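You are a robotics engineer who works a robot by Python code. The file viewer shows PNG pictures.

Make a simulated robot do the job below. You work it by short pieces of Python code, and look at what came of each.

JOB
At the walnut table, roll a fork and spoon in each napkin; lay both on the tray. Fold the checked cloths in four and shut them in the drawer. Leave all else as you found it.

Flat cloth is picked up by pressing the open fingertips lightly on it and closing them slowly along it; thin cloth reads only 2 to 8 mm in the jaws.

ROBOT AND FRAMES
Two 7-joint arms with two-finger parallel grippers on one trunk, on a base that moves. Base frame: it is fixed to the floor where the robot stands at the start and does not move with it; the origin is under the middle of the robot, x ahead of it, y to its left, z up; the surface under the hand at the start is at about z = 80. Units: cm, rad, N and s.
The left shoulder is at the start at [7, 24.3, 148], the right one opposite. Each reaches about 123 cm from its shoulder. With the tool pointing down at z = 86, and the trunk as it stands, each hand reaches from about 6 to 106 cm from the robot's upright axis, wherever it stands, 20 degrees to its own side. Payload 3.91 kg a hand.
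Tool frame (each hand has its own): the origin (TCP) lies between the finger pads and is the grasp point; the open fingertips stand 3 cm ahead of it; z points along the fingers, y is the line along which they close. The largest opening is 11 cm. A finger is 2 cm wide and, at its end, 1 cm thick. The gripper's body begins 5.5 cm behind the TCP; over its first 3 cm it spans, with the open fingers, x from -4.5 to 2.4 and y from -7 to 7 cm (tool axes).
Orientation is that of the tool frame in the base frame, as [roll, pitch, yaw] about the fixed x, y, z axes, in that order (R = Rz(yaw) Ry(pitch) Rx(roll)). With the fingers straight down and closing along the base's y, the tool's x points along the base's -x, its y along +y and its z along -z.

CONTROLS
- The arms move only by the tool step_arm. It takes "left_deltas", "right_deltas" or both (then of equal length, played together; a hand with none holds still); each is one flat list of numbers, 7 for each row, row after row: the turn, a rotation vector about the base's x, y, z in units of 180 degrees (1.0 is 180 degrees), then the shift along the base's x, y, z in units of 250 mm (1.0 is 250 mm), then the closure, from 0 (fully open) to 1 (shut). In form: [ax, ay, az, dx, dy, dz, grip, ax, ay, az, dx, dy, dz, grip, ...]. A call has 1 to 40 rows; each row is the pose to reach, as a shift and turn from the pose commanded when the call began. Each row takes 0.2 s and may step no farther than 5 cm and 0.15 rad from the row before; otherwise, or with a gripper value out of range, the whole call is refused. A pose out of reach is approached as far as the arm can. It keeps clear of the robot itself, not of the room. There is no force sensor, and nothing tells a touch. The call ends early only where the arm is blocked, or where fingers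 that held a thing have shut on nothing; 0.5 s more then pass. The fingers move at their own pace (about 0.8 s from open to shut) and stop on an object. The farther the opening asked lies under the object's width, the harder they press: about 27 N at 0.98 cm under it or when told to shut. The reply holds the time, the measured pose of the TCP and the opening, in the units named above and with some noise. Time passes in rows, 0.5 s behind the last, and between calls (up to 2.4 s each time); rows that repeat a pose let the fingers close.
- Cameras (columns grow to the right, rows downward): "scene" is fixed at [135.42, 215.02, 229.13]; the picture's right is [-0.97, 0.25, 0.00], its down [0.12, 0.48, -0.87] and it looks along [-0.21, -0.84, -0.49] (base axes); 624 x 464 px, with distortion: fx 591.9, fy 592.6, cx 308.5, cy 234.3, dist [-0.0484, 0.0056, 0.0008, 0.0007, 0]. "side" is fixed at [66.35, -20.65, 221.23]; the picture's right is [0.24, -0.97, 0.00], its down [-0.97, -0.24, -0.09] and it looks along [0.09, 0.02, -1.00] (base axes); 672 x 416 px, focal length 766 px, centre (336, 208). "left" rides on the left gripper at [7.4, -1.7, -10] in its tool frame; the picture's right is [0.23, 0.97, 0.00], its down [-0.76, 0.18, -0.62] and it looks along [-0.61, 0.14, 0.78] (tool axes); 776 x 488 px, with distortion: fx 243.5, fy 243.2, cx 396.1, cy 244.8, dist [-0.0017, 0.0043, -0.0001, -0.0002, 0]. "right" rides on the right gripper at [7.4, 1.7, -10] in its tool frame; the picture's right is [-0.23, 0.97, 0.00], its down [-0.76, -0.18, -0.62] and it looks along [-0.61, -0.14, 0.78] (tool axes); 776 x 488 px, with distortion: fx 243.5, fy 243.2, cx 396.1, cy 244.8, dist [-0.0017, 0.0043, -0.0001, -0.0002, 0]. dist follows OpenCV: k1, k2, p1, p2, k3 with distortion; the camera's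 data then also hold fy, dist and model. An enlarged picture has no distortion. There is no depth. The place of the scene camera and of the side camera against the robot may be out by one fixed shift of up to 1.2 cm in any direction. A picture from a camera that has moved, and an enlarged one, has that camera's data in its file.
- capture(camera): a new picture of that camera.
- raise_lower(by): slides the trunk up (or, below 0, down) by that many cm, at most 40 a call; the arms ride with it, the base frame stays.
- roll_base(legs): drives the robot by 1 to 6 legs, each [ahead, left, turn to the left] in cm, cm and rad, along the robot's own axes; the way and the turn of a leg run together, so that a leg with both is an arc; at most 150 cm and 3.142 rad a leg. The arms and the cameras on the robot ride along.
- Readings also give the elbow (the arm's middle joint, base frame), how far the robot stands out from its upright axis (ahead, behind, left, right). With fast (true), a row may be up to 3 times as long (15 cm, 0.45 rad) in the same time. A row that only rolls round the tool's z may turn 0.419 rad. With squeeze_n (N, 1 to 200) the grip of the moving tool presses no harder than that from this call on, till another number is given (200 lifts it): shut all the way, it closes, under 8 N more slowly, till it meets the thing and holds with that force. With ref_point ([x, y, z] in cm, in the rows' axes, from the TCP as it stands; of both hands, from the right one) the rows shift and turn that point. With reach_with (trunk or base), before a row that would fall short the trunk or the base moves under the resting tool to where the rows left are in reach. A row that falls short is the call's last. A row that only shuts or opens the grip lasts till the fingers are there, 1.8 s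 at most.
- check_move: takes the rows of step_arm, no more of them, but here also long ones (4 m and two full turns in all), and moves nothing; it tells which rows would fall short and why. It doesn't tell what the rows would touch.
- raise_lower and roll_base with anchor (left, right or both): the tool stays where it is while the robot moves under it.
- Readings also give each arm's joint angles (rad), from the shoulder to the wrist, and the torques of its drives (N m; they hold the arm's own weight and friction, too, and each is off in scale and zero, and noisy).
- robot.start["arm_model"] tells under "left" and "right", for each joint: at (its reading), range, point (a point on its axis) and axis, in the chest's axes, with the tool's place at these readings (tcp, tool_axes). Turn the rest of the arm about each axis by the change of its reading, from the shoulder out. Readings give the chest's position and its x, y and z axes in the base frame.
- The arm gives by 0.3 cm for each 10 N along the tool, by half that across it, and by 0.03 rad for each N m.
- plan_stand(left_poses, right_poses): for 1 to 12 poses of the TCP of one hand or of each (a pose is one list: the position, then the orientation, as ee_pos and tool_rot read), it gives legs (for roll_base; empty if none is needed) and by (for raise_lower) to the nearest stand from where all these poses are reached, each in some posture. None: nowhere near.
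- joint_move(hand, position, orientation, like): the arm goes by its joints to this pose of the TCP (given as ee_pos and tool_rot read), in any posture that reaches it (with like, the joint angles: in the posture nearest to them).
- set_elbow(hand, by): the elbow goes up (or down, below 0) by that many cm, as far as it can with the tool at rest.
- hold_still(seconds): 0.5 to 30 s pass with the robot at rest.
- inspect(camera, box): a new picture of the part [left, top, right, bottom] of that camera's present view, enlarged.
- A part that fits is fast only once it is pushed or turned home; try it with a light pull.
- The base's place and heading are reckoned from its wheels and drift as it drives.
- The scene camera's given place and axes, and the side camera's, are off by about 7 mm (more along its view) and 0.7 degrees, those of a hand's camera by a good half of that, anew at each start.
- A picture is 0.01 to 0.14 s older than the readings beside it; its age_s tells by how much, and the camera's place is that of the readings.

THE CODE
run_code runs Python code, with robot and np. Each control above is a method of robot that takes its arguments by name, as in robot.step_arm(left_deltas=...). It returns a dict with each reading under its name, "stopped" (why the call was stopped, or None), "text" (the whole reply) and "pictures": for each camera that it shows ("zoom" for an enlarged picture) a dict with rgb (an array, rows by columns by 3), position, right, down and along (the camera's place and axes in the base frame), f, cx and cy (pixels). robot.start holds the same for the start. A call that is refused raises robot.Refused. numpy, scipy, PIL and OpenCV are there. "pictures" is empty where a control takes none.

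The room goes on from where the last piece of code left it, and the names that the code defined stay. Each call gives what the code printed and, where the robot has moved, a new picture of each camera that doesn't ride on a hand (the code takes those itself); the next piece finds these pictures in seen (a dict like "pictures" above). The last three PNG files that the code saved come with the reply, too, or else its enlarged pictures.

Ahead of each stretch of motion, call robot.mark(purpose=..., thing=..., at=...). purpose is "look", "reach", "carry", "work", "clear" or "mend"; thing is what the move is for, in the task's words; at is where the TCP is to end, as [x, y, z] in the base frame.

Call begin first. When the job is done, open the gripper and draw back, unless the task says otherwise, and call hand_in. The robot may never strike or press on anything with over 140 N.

Request:
begin()

```text
The code runs in /workdir/runs/start0.
time: 0.0
left_ee_pos: [91.1, -0.1, 100.67]
left_tool_rot: [3.136, 0.0, 3.138]
left_finger_gap: 11.0
left_joint angles: [0.892, 0.164, -0.883, 1.178, 0.73, -1.712, 0.702]
left_joint torques: [31.06, -6.34, 17.73, 15.94, 0.97, 0.79, 0.93]
left_elbow: [50.4, 30.3, 116.1]
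right_ee_pos: [64.15, -51.54, 101.75]
right_tool_rot: [3.142, 0.002, 3.142]
right_finger_gap: 11.0
right_joint angles: [0.492, -0.222, 0.794, 1.874, -0.546, -2.021, -0.948]
right_joint torques: [33.39, 1.35, -10.9, 13.9, -0.08, 0.07, 0.11]
right_elbow: [34.5, -15.0, 102.3]
trunk travel left (down, up): [-92.5, 1.5]
robot x, y, heading: [0.03, 0.1, -0.002]
stands out: [97.0, 27.0, 40.0, 58.0]
chest position: [1.47, -0.12, 147.96]
chest axes: [[1.0, 0.0, -0.0099], [0.0, 1.0, 0.0008], [0.0099, -0.0008, 1.0]]
at 0 s; pictures: scene, side
```

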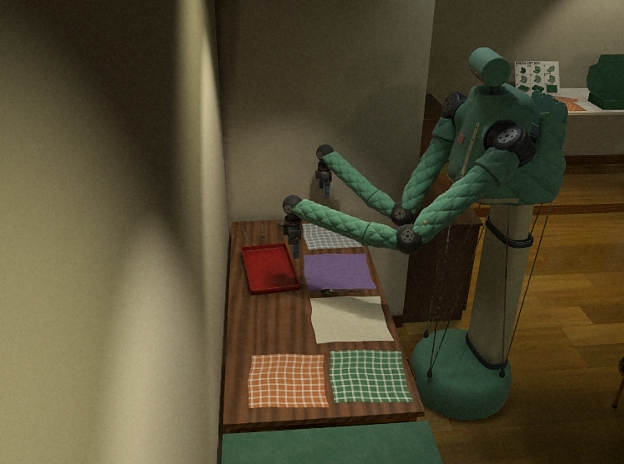

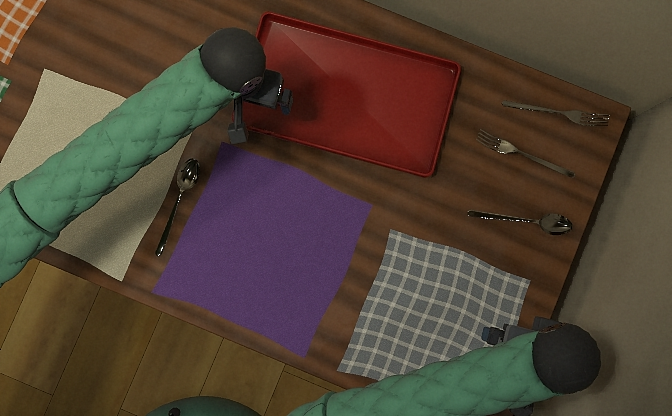

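```python
from PIL import Image
import cv2
s=robot.start
print(s.keys())
print({k:(v if k!='rgb' else v.shape) for k,v in s['pictures']['side'].items()})
print({k:(v if k!='rgb' else v.shape) for k,v in s['pictures']['scene'].items()})
print(s['arm_model'])
r=robot.inspect(camera='scene',box=[200,200,440,464])
Image.fromarray(r['pictures']['zoom']['rgb']).save('a.png')
print({k:(v if k!='rgb' else v.shape) for k,v in r['pictures']['zoom'].items()})
for c in ['left','right']:
    r=robot.capture(camera=c)
    Image.fromarray(r['pictures'][c]['rgb']).save(c+'.png')
    print({k:(v if k!='rgb' else v.shape) for k,v in r['pictures'][c].items()})
print(r['text'])
```

```text
dict_keys(['stopped', 'text', 'time', 'left_ee_pos', 'left_tool_rot', 'left_finger_gap', 'left_joint angles', 'left_joint torques', 'left_elbow', 'right_ee_pos', 'right_tool_rot', 'right_finger_gap', 'right_joint angles', 'right_joint torques', 'right_elbow', 'trunk travel left (down, up)', 'robot x, y, heading', 'stands out', 'chest position', 'chest axes', 'pictures', 'arm_model'])
{'position': array([ 66.35, -20.65, 221.23]), 'right': array([ 0.2397, -0.9708,  0.    ]), 'down': array([-0.967 , -0.2388, -0.0892]), 'along': array([ 0.0866,  0.0214, -0.996 ]), 'f': 765.5, 'cx': 336.0, 'cy': 208.0, 'age_s': 0.11, 'rgb': (416, 672, 3)}
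{'position': array([135.42, 215.02, 229.13]), 'right': array([-0.9691,  0.2466,  0.    ]), 'down': array([ 0.122 ,  0.4794, -0.8691]), 'along': array([-0.2143, -0.8422, -0.4947]), 'f': 591.9, 'cx': 308.5, 'cy': 234.3, 'fy': 592.6, 'dist': array([-0.0484,  0.0056,  0.0008,  0.0007,  0.    ]), 'model': 'radial', 'age_s': 0.1, 'rgb': (464, 624, 3)}
{'left': {'at': [0.89239, 0.16476, -0.88401, 1.17722, 0.73042, -1.7113, 0.70145], 'range': [[-1.15192, 2.96706], [-0.40143, 2.56563], [-2.56563, 2.56563], [0.03491, 2.51327], [-2.86234, 2.86234], [-2.00713, 2.00713], [-3.00197, 3.00197]], 'point': [[5.53, 15.7, 0.12], [5.53, 24.37, 0.11], [18.09, 27.02, -9.81], [49.23, 30.38, -31.4], [63.19, 21.78, -31.65], [88.71, 0.0, -26.45], [88.82, 0.02, -31.95]], 'axis': [[0.0, -1.0, 0.0008], [0.6198, 0.0006, 0.7848], [-0.7742, -0.1635, 0.6115], [-0.3976, -0.626, -0.6708], [-0.7517, 0.6415, -0.1531], [-0.6472, -0.7621, -0.0156], [-0.0201, -0.0033, 0.9998]], 'slides': [False, False, False, False, False, False, False], 'tcp': [89.09, 0.06, -45.45], 'tool_axes': [[-0.9998, 0.0028, -0.0201], [0.0027, 1.0, 0.0034], [0.0201, 0.0033, -0.9998]]}, 'right': {'at': [0.49236, -0.22096, 0.795, 1.87518, -0.54576, -2.02074, -0.94771], 'range': [[-1.15192, 2.96706], [-0.40143, 2.56563], [-2.56563, 2.56563], [0.03491, 2.51327], [-2.86234, 2.86234], [-2.00713, 2.00713], [-3.00197, 3.00197]], 'point': [[5.53, -15.47, 0.14], [5.53, -24.13, 0.15], [13.15, -20.59, -13.73], [33.49, -14.9, -45.36], [44.17, -26.56, -41.02], [61.71, -51.34, -25.82], [61.83, -51.35, -31.32]], 'axis': [[0.0, -1.0, 0.0008], [-0.8765, -0.0004, -0.4814], [0.4697, 0.2185, -0.8554], [-0.5518, -0.6837, -0.4776], [0.5167, -0.7298, 0.4477], [-0.8115, -0.5842, -0.0158], [0.0213, -0.0024, -0.9998]], 'slides': [False, False, False, False, False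, False, False], 'tcp': [62.12, -51.38, -44.82], 'tool_axes': [[-0.9998, -0.0007, -0.0213], [-0.0007, 1.0, -0.0024], [0.0213, -0.0024, -0.9998]]}}
{'position': array([135.42, 215.02, 229.13]), 'right': array([-0.9691,  0.2466,  0.    ]), 'down': array([ 0.122 ,  0.4794, -0.8691]), 'along': array([-0.2143, -0.8422, -0.4947]), 'f': 1021.4, 'cx': 292.0, 'cy': 59.2, 'age_s': 0.1, 'rgb': (458, 624, 3)}
{'position': array([ 83.8 ,  -1.76, 110.74]), 'right': array([-0.2246,  0.9745,  0.0039]), 'down': array([0.7616, 0.173 , 0.6246]), 'along': array([ 0.608 ,  0.1433, -0.781 ]), 'f': 243.5, 'cx': 396.1, 'cy': 244.8, 'fy': 243.2, 'dist': array([-0.0017,  0.0043, -0.0001, -0.0002,  0.    ]), 'model': 'radial', 'age_s': 0.098, 'rgb': (488, 776, 3)}
{'position': array([ 56.77, -49.91, 111.75]), 'right': array([ 0.2266,  0.974 , -0.0011]), 'down': array([ 0.7605, -0.1762,  0.6249]), 'along': array([ 0.6084, -0.1424, -0.7808]), 'f': 243.5, 'cx': 396.1, 'cy': 244.8, 'fy': 243.2, 'dist': array([-0.0017,  0.0043, -0.0001, -0.0002,  0.    ]), 'model': 'radial', 'age_s': 0.112, 'rgb': (488, 776, 3)}
taken
at 0 s; pictures: a.png, left.png, right.png
```

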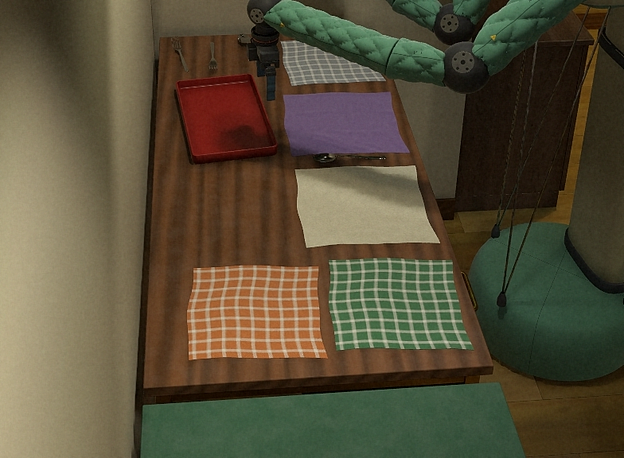

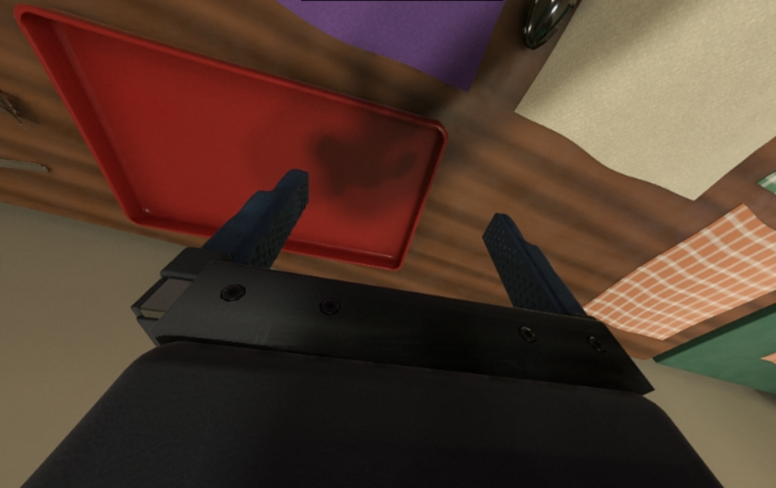

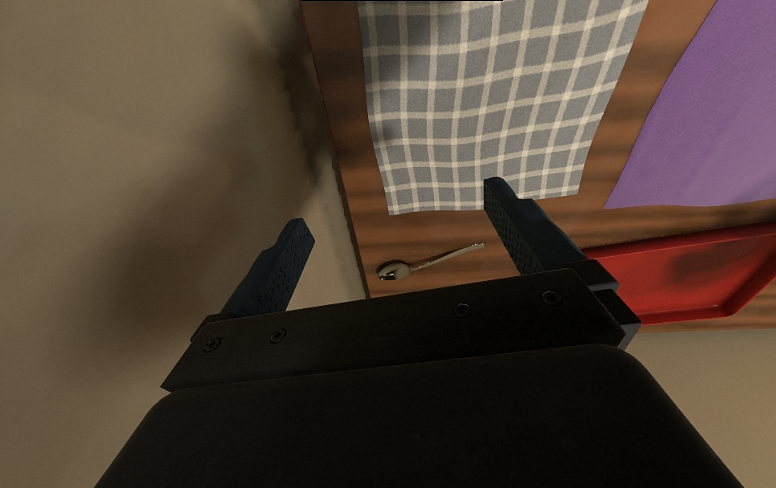

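```python
from scipy.spatial.transform import Rotation as Rot
def proj(p,P):
    P=np.asarray(P,float); d=P-np.asarray(p['position'])
    x=d@np.asarray(p['right']); y=d@np.asarray(p['down']); z=d@np.asarray(p['along'])
    z=np.where(z<1e-3,1e-3,z)
    x=x/z;y=y/z
    if 'dist' in p and p['dist'] is not None:
        k1,k2,p1,p2,k3=p['dist']; r2=x*x+y*y
        f=1+k1*r2+k2*r2**2+k3*r2**3
        x,y=x*f+2*p1*x*y+p2*(r2+2*x*x), y*f+p1*(r2+2*y*y)+2*p2*x*y
    return np.stack([p['f']*x+p['cx'],p.get('fy',p['f'])*y+p['cy']],-1)
def ray(p,u,v):
    x=(u-p['cx'])/p['f']; y=(v-p['cy'])/p.get('fy',p['f'])
    if 'dist' in p and p['dist'] is not None:
        K=np.array([[p['f'],0,p['cx']],[0,p.get('fy',p['f']),p['cy']],[0,0,1.]])
        x,y=cv2.undistortPoints(np.array([[[u,v]]],float),K,np.array(p['dist'],float))[0,0]
    d=x*np.asarray(p['right'])+y*np.asarray(p['down'])+np.asarray(p['along'])
    return d/np.linalg.norm(d)
def bp(p,u,v,z=80.):
    d=ray(p,u,v); o=np.asarray(p['position']); return o+d*(z-o[2])/d[2]
def tri(obs):
    A=np.zeros((3,3));b=np.zeros(3)
    for p,u,v in obs:
        d=ray(p,u,v);M=np.eye(3)-np.outer(d,d);A+=M;b+=M@np.asarray(p['position'])
    X=np.linalg.solve(A,b)
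    return X,[np.round(proj(p,X)-[u,v],1) for p,u,v in obs]
def top(p,x0,x1,y0,y1,z=80.,s=8,grid=10,name=None,gain=1.):
    # picture: up=+x, left=+y
    H=int((x1-x0)*s);W=int((y1-y0)*s)
    X=x1-(np.arange(H)+.5)/s;Y=y1-(np.arange(W)+.5)/s
    P=np.stack([*np.meshgrid(X,Y,indexing='ij'),np.full((H,W),z)],-1)
    uv=proj(p,P).astype(np.float32)
    im=cv2.remap(p['rgb'],uv[...,0],uv[...,1],cv2.INTER_CUBIC)
    im=np.clip(im*gain,0,255).astype(np.uint8)
    if grid:
        ov=im.copy()
        for x in np.arange(np.ceil(x0/grid)*grid,x1+.01,grid):
            r=int((x1-x)*s);cv2.line(ov,(0,r),(W,r),(0,255,255),1)
        for y in np.arange(np.ceil(y0/grid)*grid,y1+.01,grid):
            c=int((y1-y)*s);cv2.line(ov,(c,0),(c,H),(0,255,255),1)
        im=cv2.addWeighted(im,.7,ov,.3,0)
        for x in np.arange(np.ceil(x0/grid)*grid,x1+.01,grid):
            cv2.putText(im,'%g'%x,(2,int((x1-x)*s)-2),0,.4,(255,255,0),1)
        for y in np.arange(np.ceil(y0/grid)*grid,y1+.01,grid):
            cv2.putText(im,'%g'%y,(int((y1-y)*s)+2,12),0,.4,(255,255,0),1)
    if name: Image.fromarray(im).save(name)
    return im
def zoom(c,box): return robot.inspect(camera=c,box=[int(b) for b in box])['pictures']['zoom']
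def cap(c): return robot.capture(camera=c)['pictures'][c]
def sv(p,n,gain=1.): Image.fromarray(np.clip(p['rgb']*gain,0,255).astype(np.uint8)).save(n)
S0=robot.start['pictures']
Z0=zoom('scene',[200,200,440,464])
L0=cap('left');R0=cap('right')
top(S0['side'],30,120,-80,50,s=8,name='a.png',gain=1.3)
top(Z0,30,130,-80,110,s=6,name='b.png',gain=1.3)
sv(zoom('scene',[360,330,450,430]),'c.png',2)
```

```text
at 0 s; pictures: a.png, b.png, c.png
```

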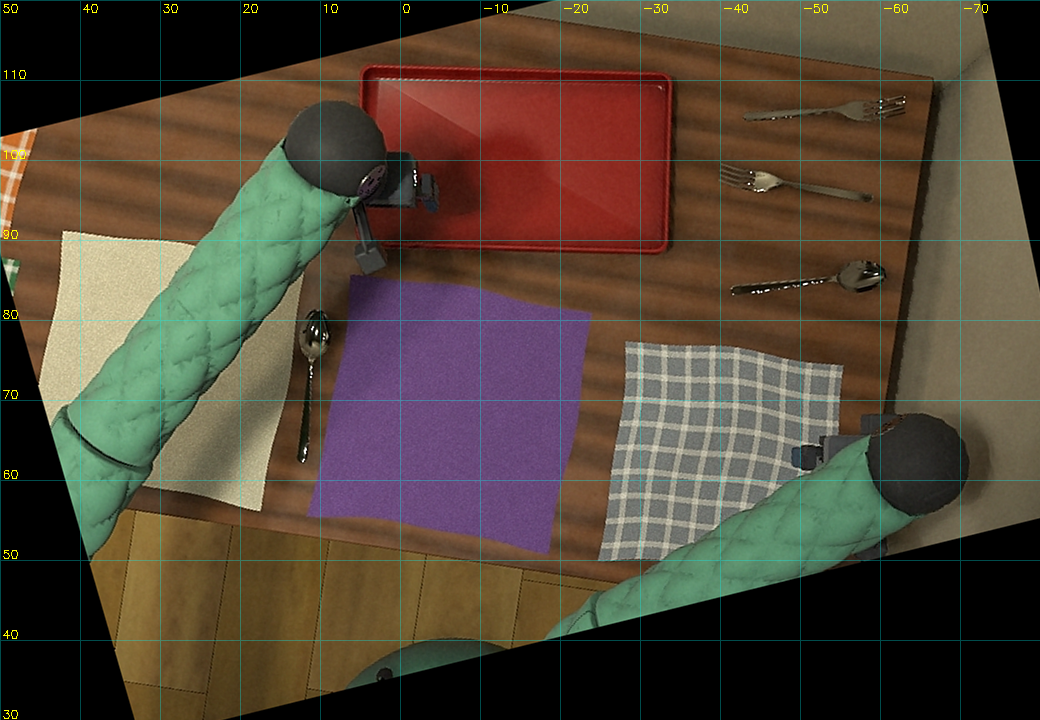

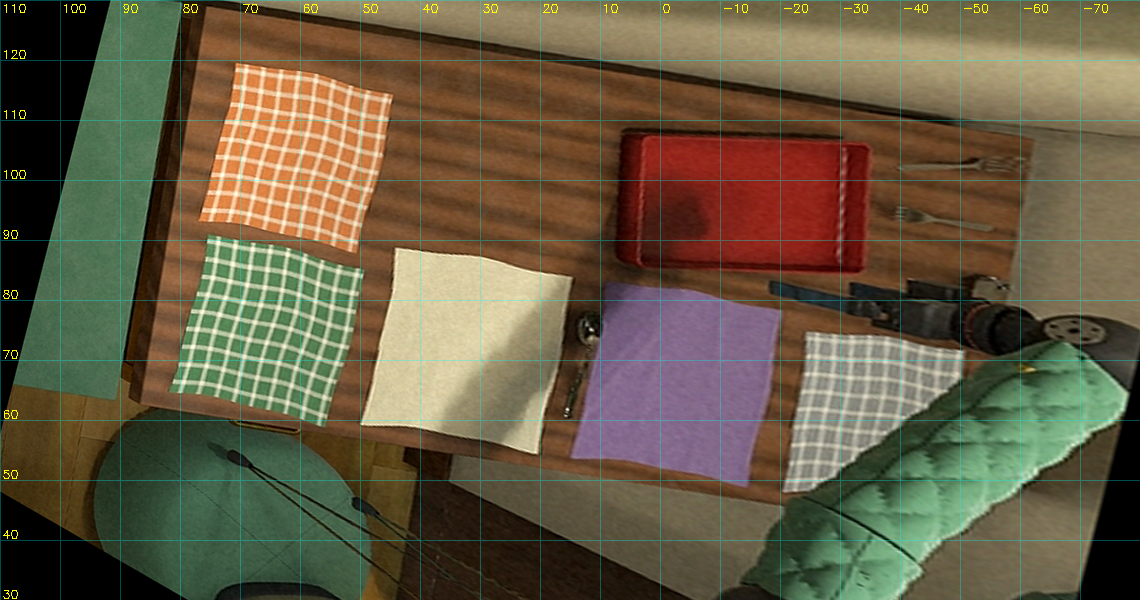

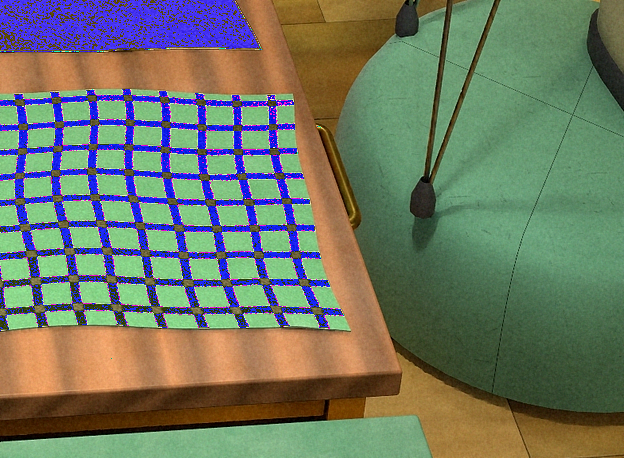

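```python
def sv(p,n,gain=1.): Image.fromarray(np.clip(p['rgb'].astype(float)*gain,0,255).astype(np.uint8)).save(n)
_top=top
def top(p,*a,gain=1.,**k): return _top(p,*a,gain=float(gain),**k)
top(L0,60,130,-60,80,s=8,name='a.png',gain=1.3)
top(R0,40,120,-80,30,s=8,name='b.png',gain=1.3)
sv(zoom('scene',[380,0,624,200]),'c.png',1.7)
```

```text
at 0 s; pictures: a.png, b.png, c.png
```

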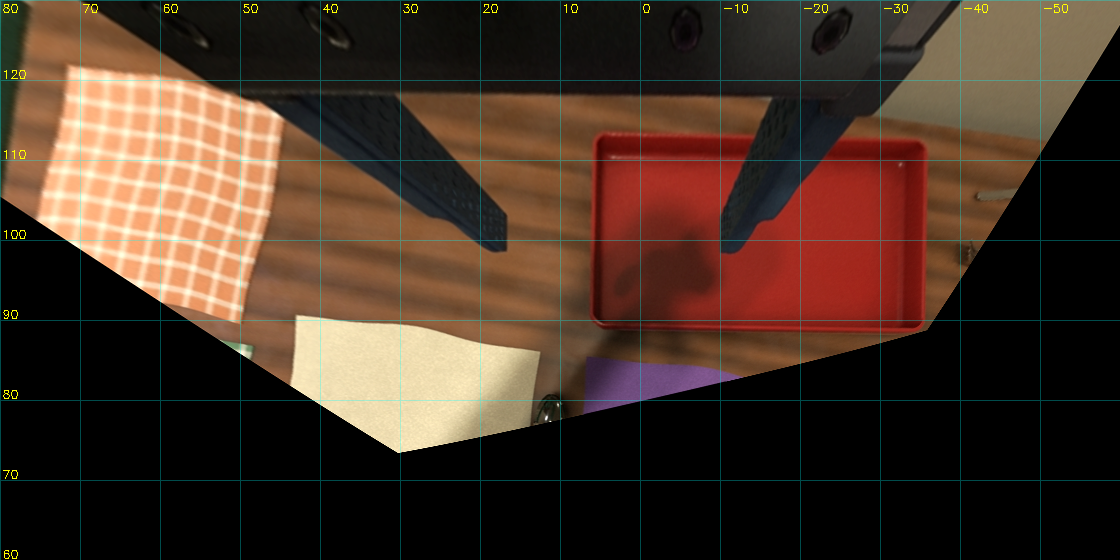

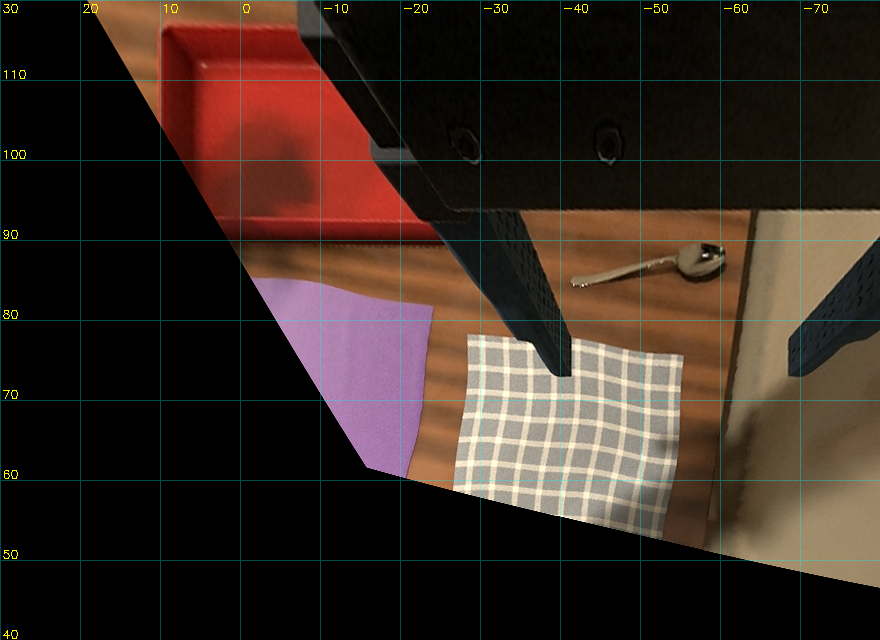

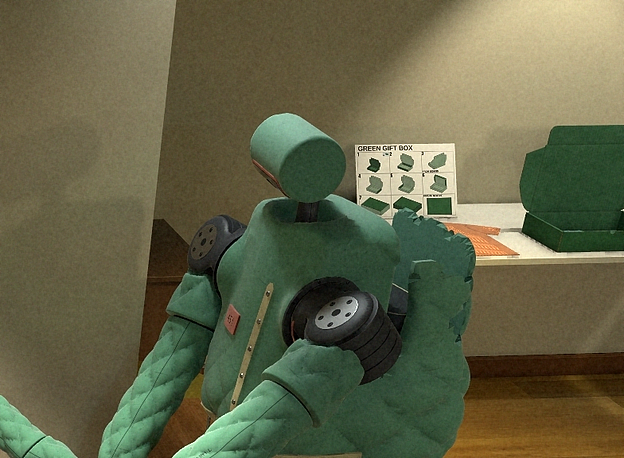

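```python
import time
Za=zoom('side',[450,80,650,260]); sv(Za,'a.png',1.6)
Zb=zoom('side',[110,120,390,370]); sv(Zb,'b.png',1.5)
Zc=zoom('scene',[300,270,360,310]); sv(Zc,'c.png',1.6)
print(Za['rgb'].shape,Za['f'])
```

```text
(416, 672, 3) 1769.2
at 0 s; pictures: a.png, b.png, c.png
```

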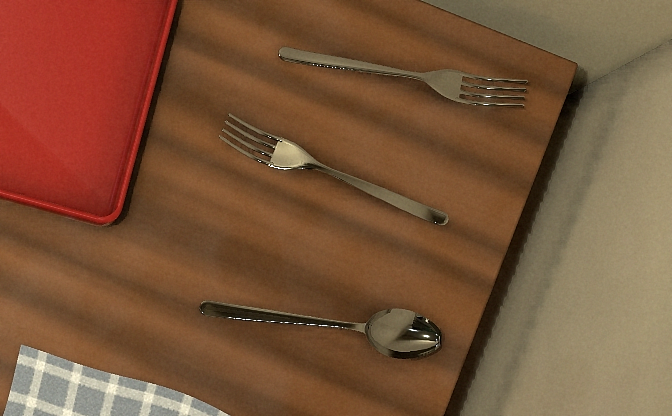

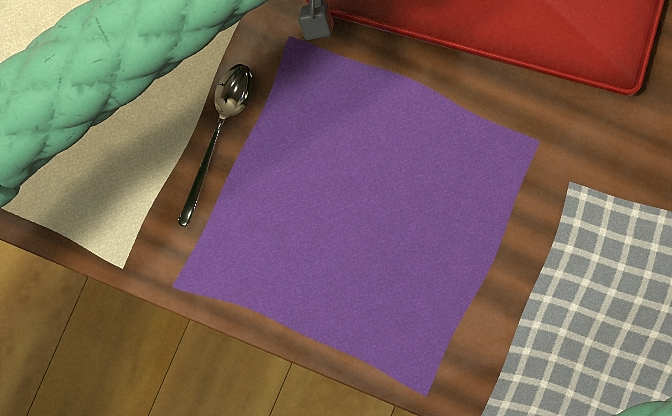

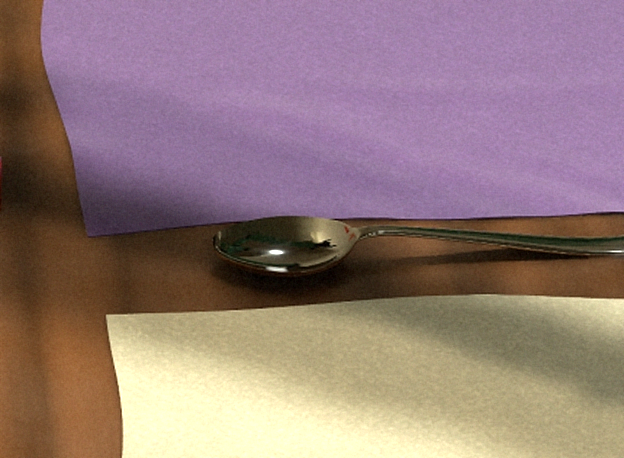

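```python
T0=time.time()
side=S0['side']
sp={'pFL':(Zb,290,37),'pFR':(Zb,539,142),'pNR':(Zb,428,396),'pNL':(Zb,173,286),'cNR':(Zb,123,268),'cFL':(side,45,69),'gFL':(Zb,570,182),'gFR':(side,530,280),'gNL':(side,337,371),'tBR':(Za,577,63)}
zp={'pFL':(291,154),'pFR':(284,94),'pNR':(390,91),'pNL':(409,152),'cNR':(416,166),'cFL':(306,248),'gFL':(290,84),'gFR':(281,41),'gNL':(386,81),'tBR':(160,37)}
W={k:bp(*v,z=80.1) for k,v in sp.items()}
for k in W: print(k,W[k].round(1),(proj(Z0,W[k])-zp[k]).round(1))
from scipy.optimize import least_squares
def corr(p,c):
    q=dict(p); R=Rot.from_rotvec(c[:3]).as_matrix()
    for k in ('right','down','along'): q[k]=R@np.asarray(p[k])
    q['position']=np.asarray(p['position'])+c[3:6]; return q
f=lambda c: np.r_[np.concatenate([proj(corr(Z0,c),W[k])-zp[k] for k in W]),c[:3]/.012,c[3:]/.8]
cs=least_squares(f,np.zeros(6)).x; print(cs,f(cs).round(1))
Z0c=corr(Z0,cs); Sc=corr(S0['scene'],cs)
for n,(u,v,z) in {'tFL':(493,367,80),'tBL':(144,388,80),'wallend':(455,219,0),'cab':(557,207,0),'grFL':(329,261,80),'grFR':(337,349,80),'grN1':(453,260,80),'grN2':(472,349,80)}.items(): print(n,bp(Z0c,u,v,z).round(1))
for uv in [(0,239),(300,361),(425,416)]: print('front',bp(Zb,*uv).round(1))
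for uv in [(420,0),(577,63),(443,416)]: print('back/right',bp(Za,*uv).round(1))
sv(zoom('scene',[340,150,540,430]),'a.png',1.8)
r=robot.check_move(right_deltas=[0,0,.45,20/25,0,-10/25,0.5]); print(r)
```

```text
pFL [85.5  5.9 80.1] [-11.5  -3.9]
pFR [ 80.7 -24.   80.1] [-13.   -5.3]
pNR [ 50.7 -18.8  80.1] [-11.5  -6.7]
pNL [55.6 11.4 80.1] [-11.1  -6.5]
cNR [56.1 17.3 80.1] [-12.5  -7.3]
cFL [91.  41.8 80.1] [-12.4  -5.7]
gFL [ 77.2 -28.4  80.1] [-10.6  -4.7]
gFR [ 74.3 -55.4  80.1] [-13.1  -6.4]
gNL [ 49.8 -24.9  80.1] [-11.4  -7.7]
tBR [110.3 -66.7  80.1] [-13.5  -5.6]
[-0.00611333  0.00263718  0.01259059  0.61784092  0.50343208  0.09021288] [ 0.4  1.7 -0.9  0.4  0.6 -0.1  0.7  0.1 -0.8 -0.8 -1.  -0.2  1.6  1.1
 -0.7 -0.5  0.7 -1.2 -0.7 -0.5 -0.5  0.2  1.   0.8  0.6  0.1]
tFL [64.2 84.8 80. ]
tBL [130.7  74.3  80. ]
wallend [ 10.6 -54.3   0. ]
cab [-28.2 -52.2   0. ]
grFL [86.9 47.3 80. ]
grFR [92.4 73.2 80. ]
grN1 [60.1 53.4 80. ]
grN2 [66.3 79.4 80. ]
front [55.9 31.4 80. ]
front [51.  -4.2 80. ]
front [ 48.5 -19.   80. ]
back/right [112.3 -53.3  80. ]
back/right [110.3 -66.7  80. ]
back/right [ 79.8 -62.3  80. ]
{'stopped': None, 'text': 'every row is in reach', 'every row is in reach': '', 'pictures': {}}
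at 0 s; pictures: scene, side, a.png
```

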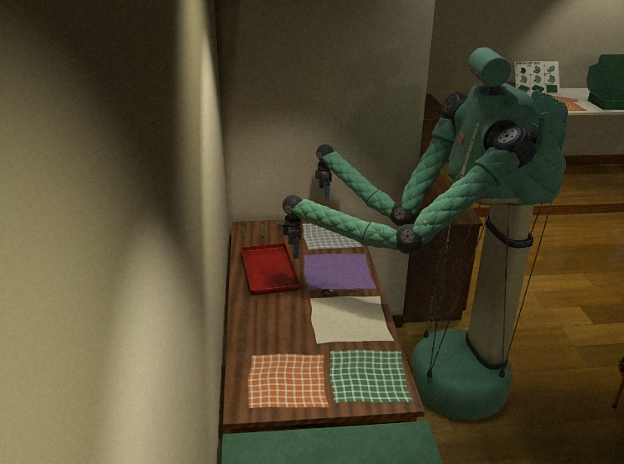

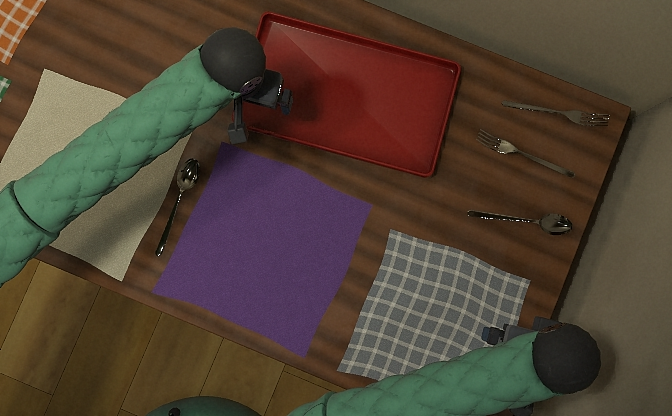

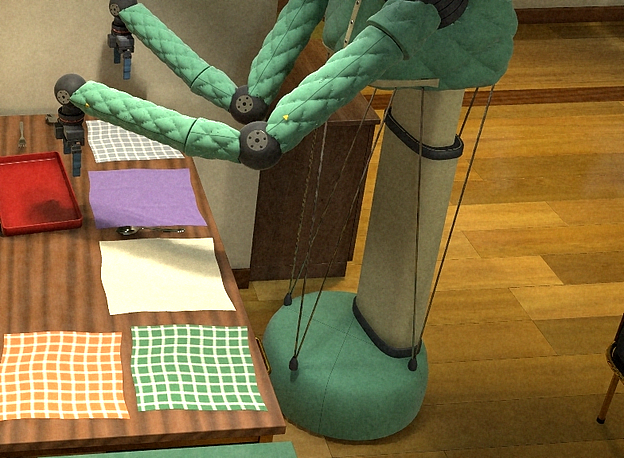

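```python
TH=-0.147
U=np.array([np.cos(TH),np.sin(TH),0]);V=np.array([-np.sin(TH),np.cos(TH),0]);Zu=np.array([0,0,1.])
def T(u,v,z): return u*U+v*V+z*Zu
def toT(P): P=np.asarray(P); return np.array([P@U,P@V,P[...,2]]).T
RD=np.diag([-1.,1,-1])
def Rz(a): return Rot.from_rotvec([0,0,a]).as_matrix()
def Rax(ax,a): ax=np.asarray(ax,float); return Rot.from_rotvec(ax/np.linalg.norm(ax)*a).as_matrix()
def ori(yaw,tv=0,tu=0):
    # yaw (deg) from the table frame; tv: turn about V (+ = body goes away from robot); tu: turn about U (+ = body goes to the right)
    return Rax(U,np.radians(tu))@Rax(V,np.radians(tv))@Rz(TH+np.radians(yaw))@RD
AM=robot.start['arm_model']
ST=robot.start
def fk(h,q,cp=None,ca=None):
    m=AM[h]; R=np.eye(3); t=np.zeros(3); pts=[];axs=[]
    for i in range(7):
        p=np.array(m['point'][i]);a=np.array(m['axis'][i]);a=a/np.linalg.norm(a)
        pts.append(R@p+t);axs.append(R@a)
        Ri=Rax(a,q[i]-m['at'][i]); t=R@(p-Ri@p)+t; R=R@Ri
    P=R@np.array(m['tcp'])+t; Rt=R@np.array(m['tool_axes']).T
    cp=np.array(ST['chest position'] if cp is None else cp); ca=np.array(ST['chest axes'] if ca is None else ca).T
    return ca@P+cp, ca@Rt, np.array(pts)@ca.T+cp, np.array(axs)@ca.T
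for h in ('left','right'):
    P,R,pts,_=fk(h,ST[h+'_joint angles']); print(P.round(2),ST[h+'_ee_pos'],pts[3].round(1),ST[h+'_elbow'],Rot.from_matrix(R).as_euler('xyz').round(3))
def ik(h,P,R,q0,cp=None,ca=None,it=60):
    q=np.array(q0,float); rg=np.array(AM[h]['range'])
    for k in range(it):
        p,r,pts,axs=fk(h,q,cp,ca)
        e=np.r_[(P-p)/50,Rot.from_matrix(R@r.T).as_rotvec()]
        if np.linalg.norm(e)<1e-4: break
        J=np.r_[np.cross(axs,p-pts).T/50,axs.T]
        free=np.ones(7,bool)
        for _ in range(3):
            Jf=J*free; dq=Jf.T@np.linalg.solve(Jf@Jf.T+1e-4*np.eye(6),e)
            bad=((q<=rg[:,0]+.02)&(dq<0))|((q>=rg[:,1]-.02)&(dq>0))
            if not bad.any(): break
            free&=~bad
        q=np.clip(q+dq*min(1,.2/np.abs(dq).max()),rg[:,0]+.02,rg[:,1]-.02)
    return q,np.linalg.norm(e),pts[3]
def topT(p,u0,u1,v0,v1,z=80.,s=10,grid=5,name=None,gain=1.3):
    q=dict(p); R=Rz(-TH)
    for k in ('right','down','along','position'): q[k]=R@np.asarray(p[k])
    return top(q,u0,u1,v0,v1,z=z,s=s,grid=grid,name=name,gain=gain)
topT(Za,85,122,-53,-20,z=81,s=22,name='a.png',gain=1.6)
topT(Zb,48,92,-15,32,z=80.3,s=18,name='b.png',gain=1.5)
topT(Z0c,45,122,-55,100,z=80.1,s=7,grid=10,name='c.png',gain=1.3)
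```

```text
[ 9.0090e+01 -9.0000e-02  1.0167e+02] [91.1, -0.1, 100.67] [ 50.4  30.2 116.1] [50.4, 30.3, 116.1] [3.138 0.01  3.139]
[ 63.19 -51.35 102.42] [64.15, -51.54, 101.75] [ 34.5 -14.9 102.3] [34.5, -15.0, 102.3] [-3.141  0.01  -3.139]
at 0 s; pictures: a.png, b.png, c.png
```

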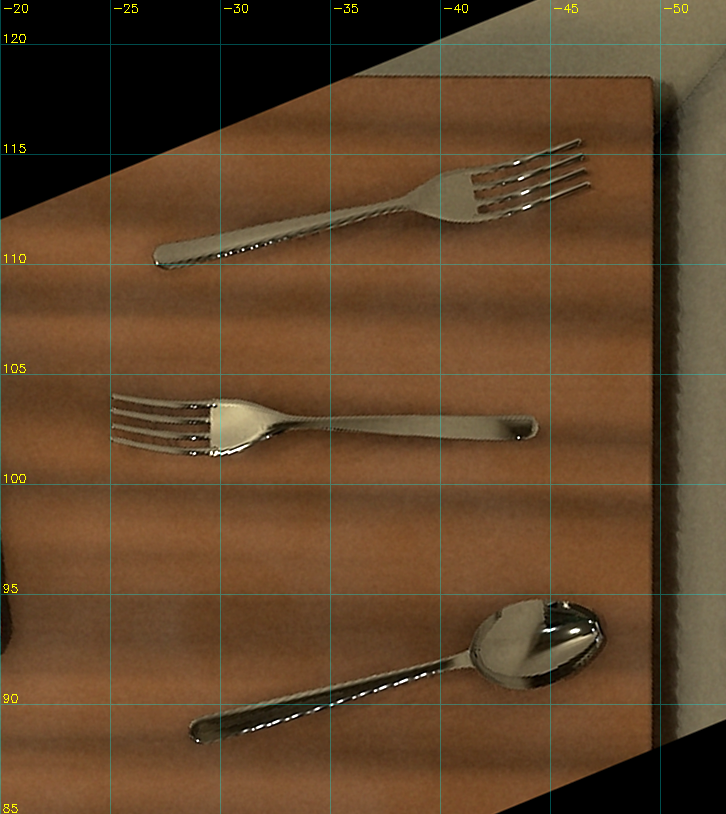

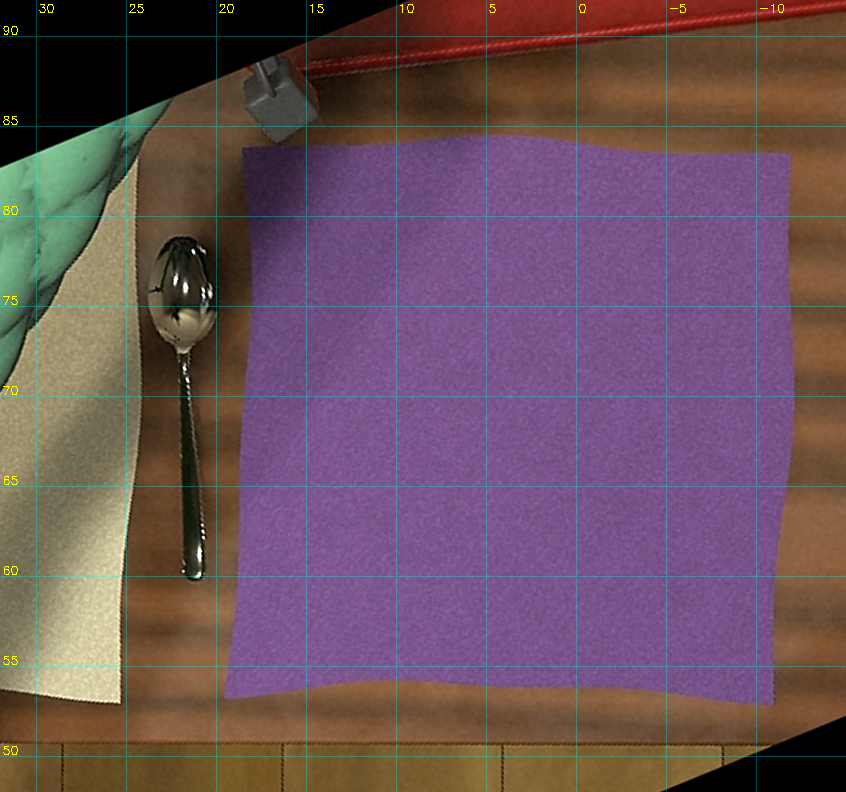

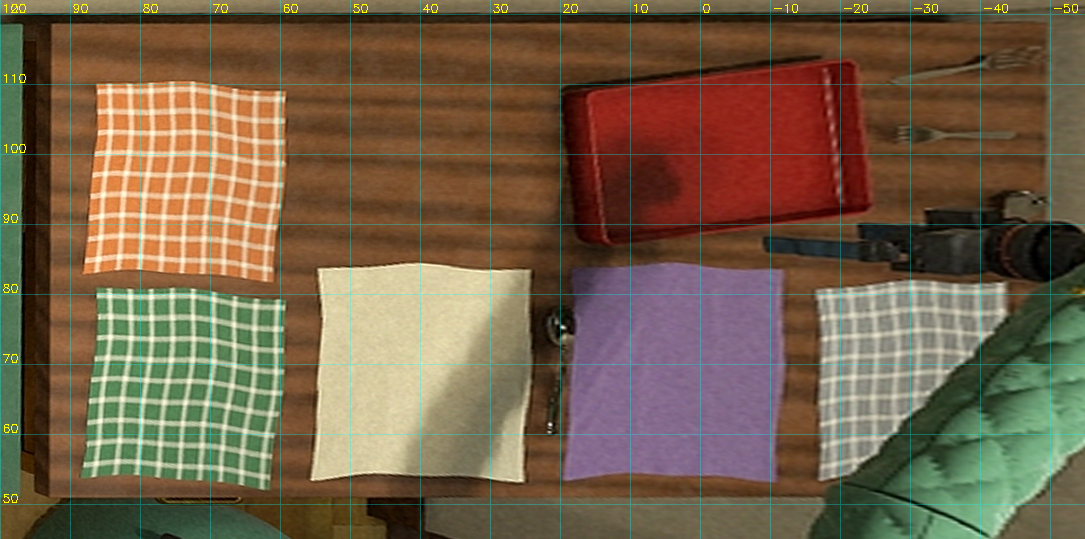

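```python
def chest(bu,bv,hd,dz=0):
    R=Rz(hd); return T(bu,bv,0)+R@np.array([2.4,0,147.2+dz]), (R@np.eye(3)).T
def slerp(R0,R1,s): return Rot.from_rotvec(Rot.from_matrix(R1@R0.T).as_rotvec()*s).as_matrix()@R0
def simseq(h,seq,cp,ca,q=None):
    q=np.array(ST[h+'_joint angles']) if q is None else q
    p,r,_,_=fk(h,q,cp,ca)
    for P,R in seq:
        for s in np.linspace(0,1,12)[1:]:
            q,e,el=ik(h,p+(P-p)*s,slerp(r,R,s),q,cp,ca,it=25)
        p,r=P,R
        print(h,toT(P).round(0),'err %.3f'%e,q.round(2),'elbow',toT(el).round(0))
    return q
for bu,bv,hd,dz in [(13,5,0,-5)]:
    cp,ca=chest(bu,bv,hd,dz)
    simseq('right',[(T(91,-37.5,83.5),ori(75)),(T(76,3,84),ori(90)),(T(112,-36.5,83.5),ori(78)),(T(76,3,84),ori(90)),(T(103,-34.5,83.5),ori(90)),(T(76,40,84),ori(90)),(T(82,-9,83),ori(90)),(T(74,-9,83),ori(90,40)),(T(70,-9,84),ori(90,-50)),(T(64,-9,83),ori(90,40)),(T(60,-9,84),ori(90,-50))],cp,ca)
    simseq('left',[(T(69,21.5,83.5),ori(-180+2)),],cp,ca)
    simseq('left',[(T(69,21.5,83.5),ori(2)),(T(76,40,83.5),ori(90)),(T(76,40,93.5),ori(0)),(T(82,16,83),ori(-90)),(T(74,16,83),ori(-90,40)),(T(70,16,84),ori(-90,-50)),(T(64,16,83),ori(-90,40)),(T(60,16,84),ori(-90,-50))],cp,ca)
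```

```text
right [ 91. -38.  84.] err 0.000 [ 0.37 -0.03  0.62  1.53 -0.25 -1.83 -1.8 ] elbow [ 47. -15.  93.]
right [76.  3. 84.] err 0.000 [ 0.03 -0.38  0.06  1.86 -0.4  -1.86 -1.6 ] elbow [27.  3. 92.]
right [112. -36.  84.] err 0.000 [ 0.74  0.16  0.46  0.84 -0.19 -1.58 -1.66] elbow [ 64. -22. 106.]
right [76.  3. 84.] err 0.000 [ 0.03 -0.38  0.06  1.86 -0.4  -1.86 -1.6 ] elbow [27.  3. 92.]
right [103. -34.  84.] err 0.000 [ 0.52  0.11  0.42  1.21 -0.12 -1.74 -1.86] elbow [ 55. -21.  98.]
right [76. 40. 84.] err 0.000 [ 0.3  -0.38 -0.52  1.32 -0.16 -1.78 -0.84] elbow [39.  7. 96.]
right [82. -9. 83.] err 0.000 [ 0.12  0.14 -0.13  1.79  0.17 -1.89 -1.26] elbow [ 36. -23.  90.]
right [74. -9. 83.] err 0.000 [ 0.44  0.62 -0.81  1.63  1.28 -1.99 -0.65] elbow [ 50. -44. 103.]
right [70. -9. 84.] err 0.000 [ 0.07  0.82 -0.94  2.15 -0.33 -1.22 -0.19] elbow [ 35. -54. 104.]
right [64. -9. 83.] err 0.000 [ 0.31  0.7  -0.83  1.84  1.29 -1.93 -0.53] elbow [ 45. -48. 102.]
right [60. -9. 84.] err 0.000 [-0.04  0.86 -1.02  2.25 -0.49 -1.3  -0.1 ] elbow [ 31. -56. 105.]
left [69. 22. 84.] err 0.000 [-0.06 -0.32 -0.07  1.92 -0.34 -1.87  2.98] elbow [21. 13. 91.]
left [69. 22. 84.] err 0.000 [ 0.4   0.53 -0.96  1.92  0.64 -1.7   0.89] elbow [35. 58. 99.]
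left [76. 40. 84.] err 0.000 [ 0.24  0.48 -0.45  1.77  0.54 -1.77  1.93] elbow [29. 56. 96.]
left [76. 40. 94.] err 0.000 [ 0.49  0.73 -0.75  1.9   0.87 -1.74  0.64] elbow [ 34.  67. 107.]
left [82. 16. 83.] err 0.000 [ 0.74  0.42 -1.24  1.61  0.84 -1.54 -0.65] elbow [ 50.  54. 106.]
left [74. 16. 83.] err 0.000 [ 0.72  0.34 -1.19  1.43  1.32 -1.96 -0.67] elbow [ 50.  50. 104.]
left [70. 16. 84.] err 0.000 [ 0.5   0.62 -1.4   2.02 -0.25 -1.26 -0.19] elbow [ 36.  62. 102.]
left [64. 16. 83.] err 0.000 [ 0.63  0.45 -1.22  1.67  1.33 -1.92 -0.54] elbow [ 45.  55. 103.]
left [60. 16. 84.] err 0.000 [ 0.43  0.68 -1.5   2.16 -0.38 -1.35 -0.11] elbow [ 32.  64. 102.]
at 0 s; pictures: none, as the robot has not moved
```

```python
CMD={}
def sync(r,hands=('left','right')):
    global ST; ST=r
    for h in hands:
        g=CMD[h][2] if h in CMD else 11.
        CMD[h]=(np.array(r[h+'_ee_pos']),Rot.from_euler('xyz',r[h+'_tool_rot']).as_matrix(),g)
sync(robot.start)
def rep(r):
    global ST; ST=r
    print('t',r['time'],'stopped',r['stopped'])
    for h in ('left','right'):
        P=np.array(r[h+'_ee_pos']);R=Rot.from_euler('xyz',r[h+'_tool_rot']).as_matrix()
        print(' ',h,'uvz',toT(P).round(2),'dev',toT(P-CMD[h][0]).round(2),'rot %.3f'%Rot.from_matrix(R@CMD[h][1].T).magnitude(),'gap',r[h+'_finger_gap'],'elb',toT(r[h+'_elbow']).round(0),'q',np.round(r[h+'_joint angles'],2))
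def rows_for(keys,step,rot,smooth):
    hs=list(keys); n=len(keys[hs[0]]); out={h:[CMD[h]] for h in hs}
    steps=step if np.iterable(step) else [step]*n
    for i in range(n):
        m=1;ks={}
        for h in hs:
            a=out[h][-1]; k=keys[h][i] or (None,None,None)
            k=tuple(a[j] if k[j] is None else k[j] for j in range(3)); ks[h]=k
            m=max(m,np.linalg.norm(k[0]-a[0])/steps[i],Rot.from_matrix(k[1]@a[1].T).magnitude()/rot)
        m=int(np.ceil(m-1e-6))
        for h in hs:
            a=out[h][-1];k=ks[h]
            for s in np.arange(1,m+1)/m: out[h].append((a[0]+(k[0]-a[0])*s,slerp(a[1],k[1],s),a[2]+(k[2]-a[2])*s))
    for h in hs:
        o=out[h]
        for _ in range(smooth):
            o=[o[0]]+[((o[i-1][0]+2*o[i][0]+o[i+1][0])/4,slerp(o[i][1],slerp(o[i-1][1],o[i+1][1],.5),.5),o[i][2]) for i in range(1,len(o)-1)]+[o[-1]]
        out[h]=o[1:]
    return out
def enc(h,rows):
    P0,R0,_=CMD[h]; d=[]
    for P,R,g in rows: d+=list(Rot.from_matrix(R@R0.T).as_rotvec()/np.pi)+list((P-P0)/25)+[float(np.clip(1-g/11,0,1))]
    return [float(x) for x in d]
def play(rows,check=True,**kw):
    n=len(next(iter(rows.values()))); k=int(np.ceil(n/40)); per=int(np.ceil(n/k))
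    for i in range(0,n,per):
        a={h+'_deltas':enc(h,rows[h][i:i+per]) for h in rows}
        if check:
            c=robot.check_move(**a)
            if 'every row is in reach' not in c['text']: print('CHECK:',c['text']); raise RuntimeError('out of reach')
        r=robot.step_arm(**a,**kw)
        for h in rows: CMD[h]=rows[h][i:i+per][-1]
        if r['stopped']:
            rep(r); print(r['text']); raise RuntimeError('stopped')
    rep(r); return r
def move(L=None,R=None,step=4.5,rot=0.14,smooth=1,**kw):
    keys={h:k for h,k in (('left',L),('right',R)) if k}
    return play(rows_for(keys,step,rot,smooth),**kw)
def grip(L=None,R=None,n=1,**kw):
    rows={h:[(CMD[h][0],CMD[h][1],CMD[h][2]+(g-CMD[h][2])*s) for s in np.arange(1,n+1)/n] for h,g in (('left',L),('right',R)) if g is not None}
    return play(rows,check=False,**kw)
def mark(p,t,P): robot.mark(purpose=p,thing=t,at=[float(x) for x in P])
def base(legs,**kw):
    r=robot.roll_base(legs=legs,**kw); sync(r); print(r['robot x, y, heading'],r['stands out']); rep(r); return r
mark('reach','spoon',T(90.9,-37.8,83.5))
r=base([[13,3,0]])
move(L=[(T(69.5,21.6,92),ori(2),4.5)],R=[(T(90.9,-37.5,92),ori(76),4.5)])
L1=cap('left');R1=cap('right');sv(L1,'left.png',1.2);sv(R1,'right.png',1.2)
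```

```text
[13.28, 2.76, -0.002] [97.0, 27.0, 40.0, 58.0]
t 2.2 stopped None
  left uvz [102.47  17.97 100.79] dev [0. 0. 0.] rot 0.000 gap 11.0 elb [ 58.  42. 116.] q [ 0.89  0.17 -0.88  1.18  0.73 -1.71  0.7 ]
  right uvz [ 83.33 -36.86 101.86] dev [0. 0. 0.] rot 0.000 gap 11.0 elb [ 49.  -5. 102.] q [ 0.49 -0.22  0.79  1.88 -0.55 -2.02 -0.95]
t 5.1 stopped None
  left uvz [69.39 21.68 92.1 ] dev [-0.11  0.08  0.1 ] rot 0.005 gap 4.48 elb [ 35.  58. 106.] q [ 0.44  0.53 -0.94  1.95  0.67 -1.75  0.9 ]
  right uvz [ 90.88 -37.42  92.16] dev [-0.02  0.08  0.16] rot 0.003 gap 4.5 elb [ 46. -18.  99.] q [ 0.38  0.02  0.55  1.57 -0.19 -1.9  -1.76]
at 5 s; pictures: scene, side, left.png, right.png
```

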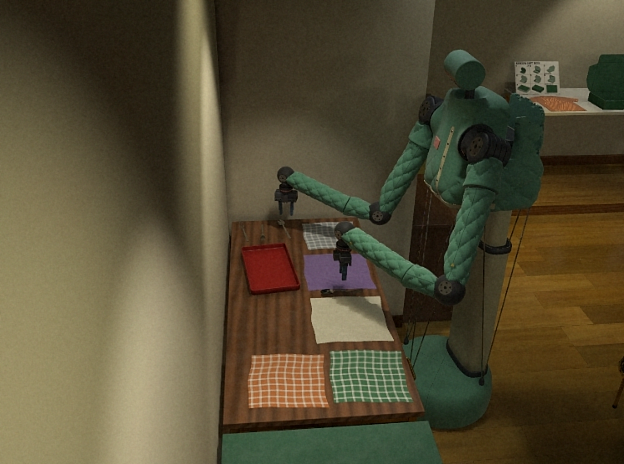

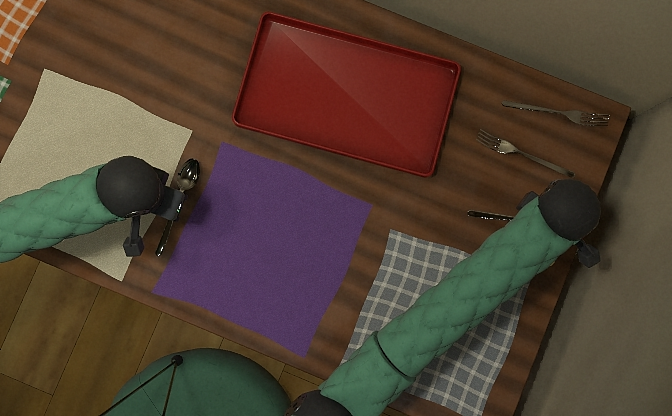

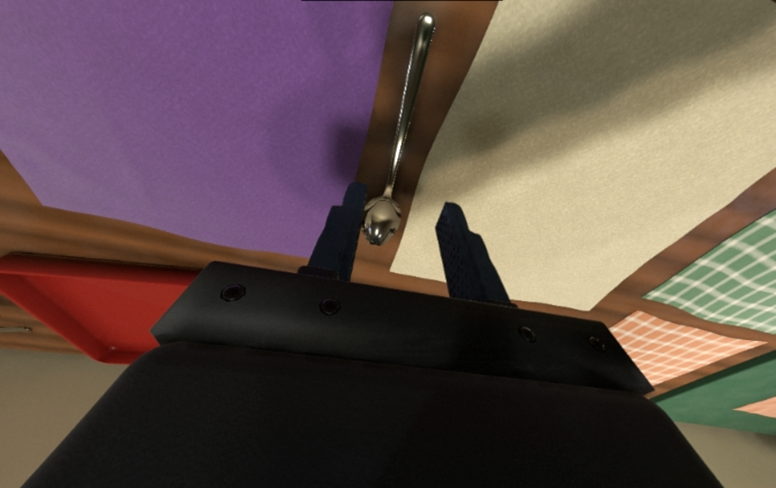

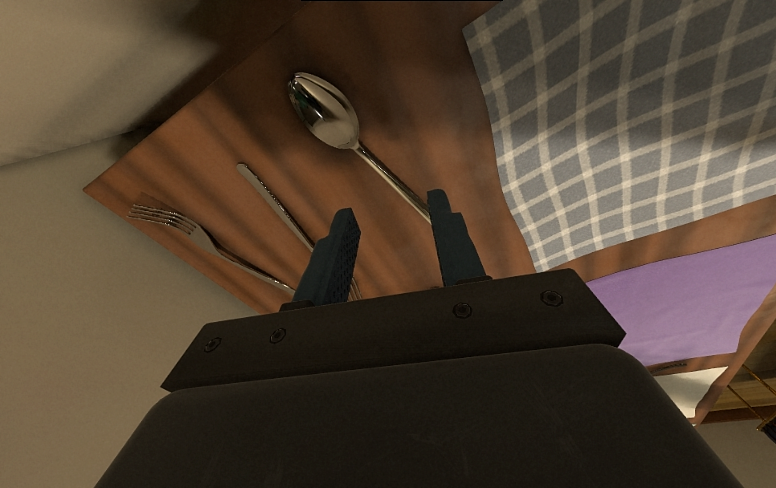

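```python
topT(L1,55,95,-15,65,z=80.2,s=14,name='a.png',gain=1.2)
topT(R1,60,122,-55,-5,z=80.2,s=14,name='b.png',gain=1.6)
for p,h in((L1,'left'),(R1,'right')):
    P,R,g=CMD[h]
    for sy in(-1,1):
        for sx in(-1,1): print(h,sx,sy,proj(p,P+R@[sx*1,sy*2.25,3]).round(1))
zl=zoom('left',[320,160,480,260]);zr=zoom('right',[320,160,480,260])
ims=[]
for p,h in((zl,'left'),(zr,'right')):
    im=np.clip(p['rgb']*2.2,0,255).astype(np.uint8).copy();P=np.array(ST[h+'_ee_pos']);R=Rot.from_euler('xyz',ST[h+'_tool_rot']).as_matrix()
    for sy in(-1,1):
        for sx in(-1,1):
            for y in(2.25,3.25):
                cv2.circle(im,tuple(int(x) for x in proj(p,P+R@[sx*1,sy*y,3])),3,(255,0,0),-1)
    ims.append(im)
Image.fromarray(np.vstack(ims)).save('c.png')
```

```text
left -1 -1 [354.3 213.6]
left 1 -1 [358.7 184.6]
left -1 1 [422.9 227.1]
left 1 1 [432.7 200.6]
right -1 -1 [366.1 227.7]
right 1 -1 [356.  201.1]
right -1 1 [434.5 214.2]
right 1 1 [429.9 185.2]
at 5 s; pictures: a.png, b.png, c.png
```

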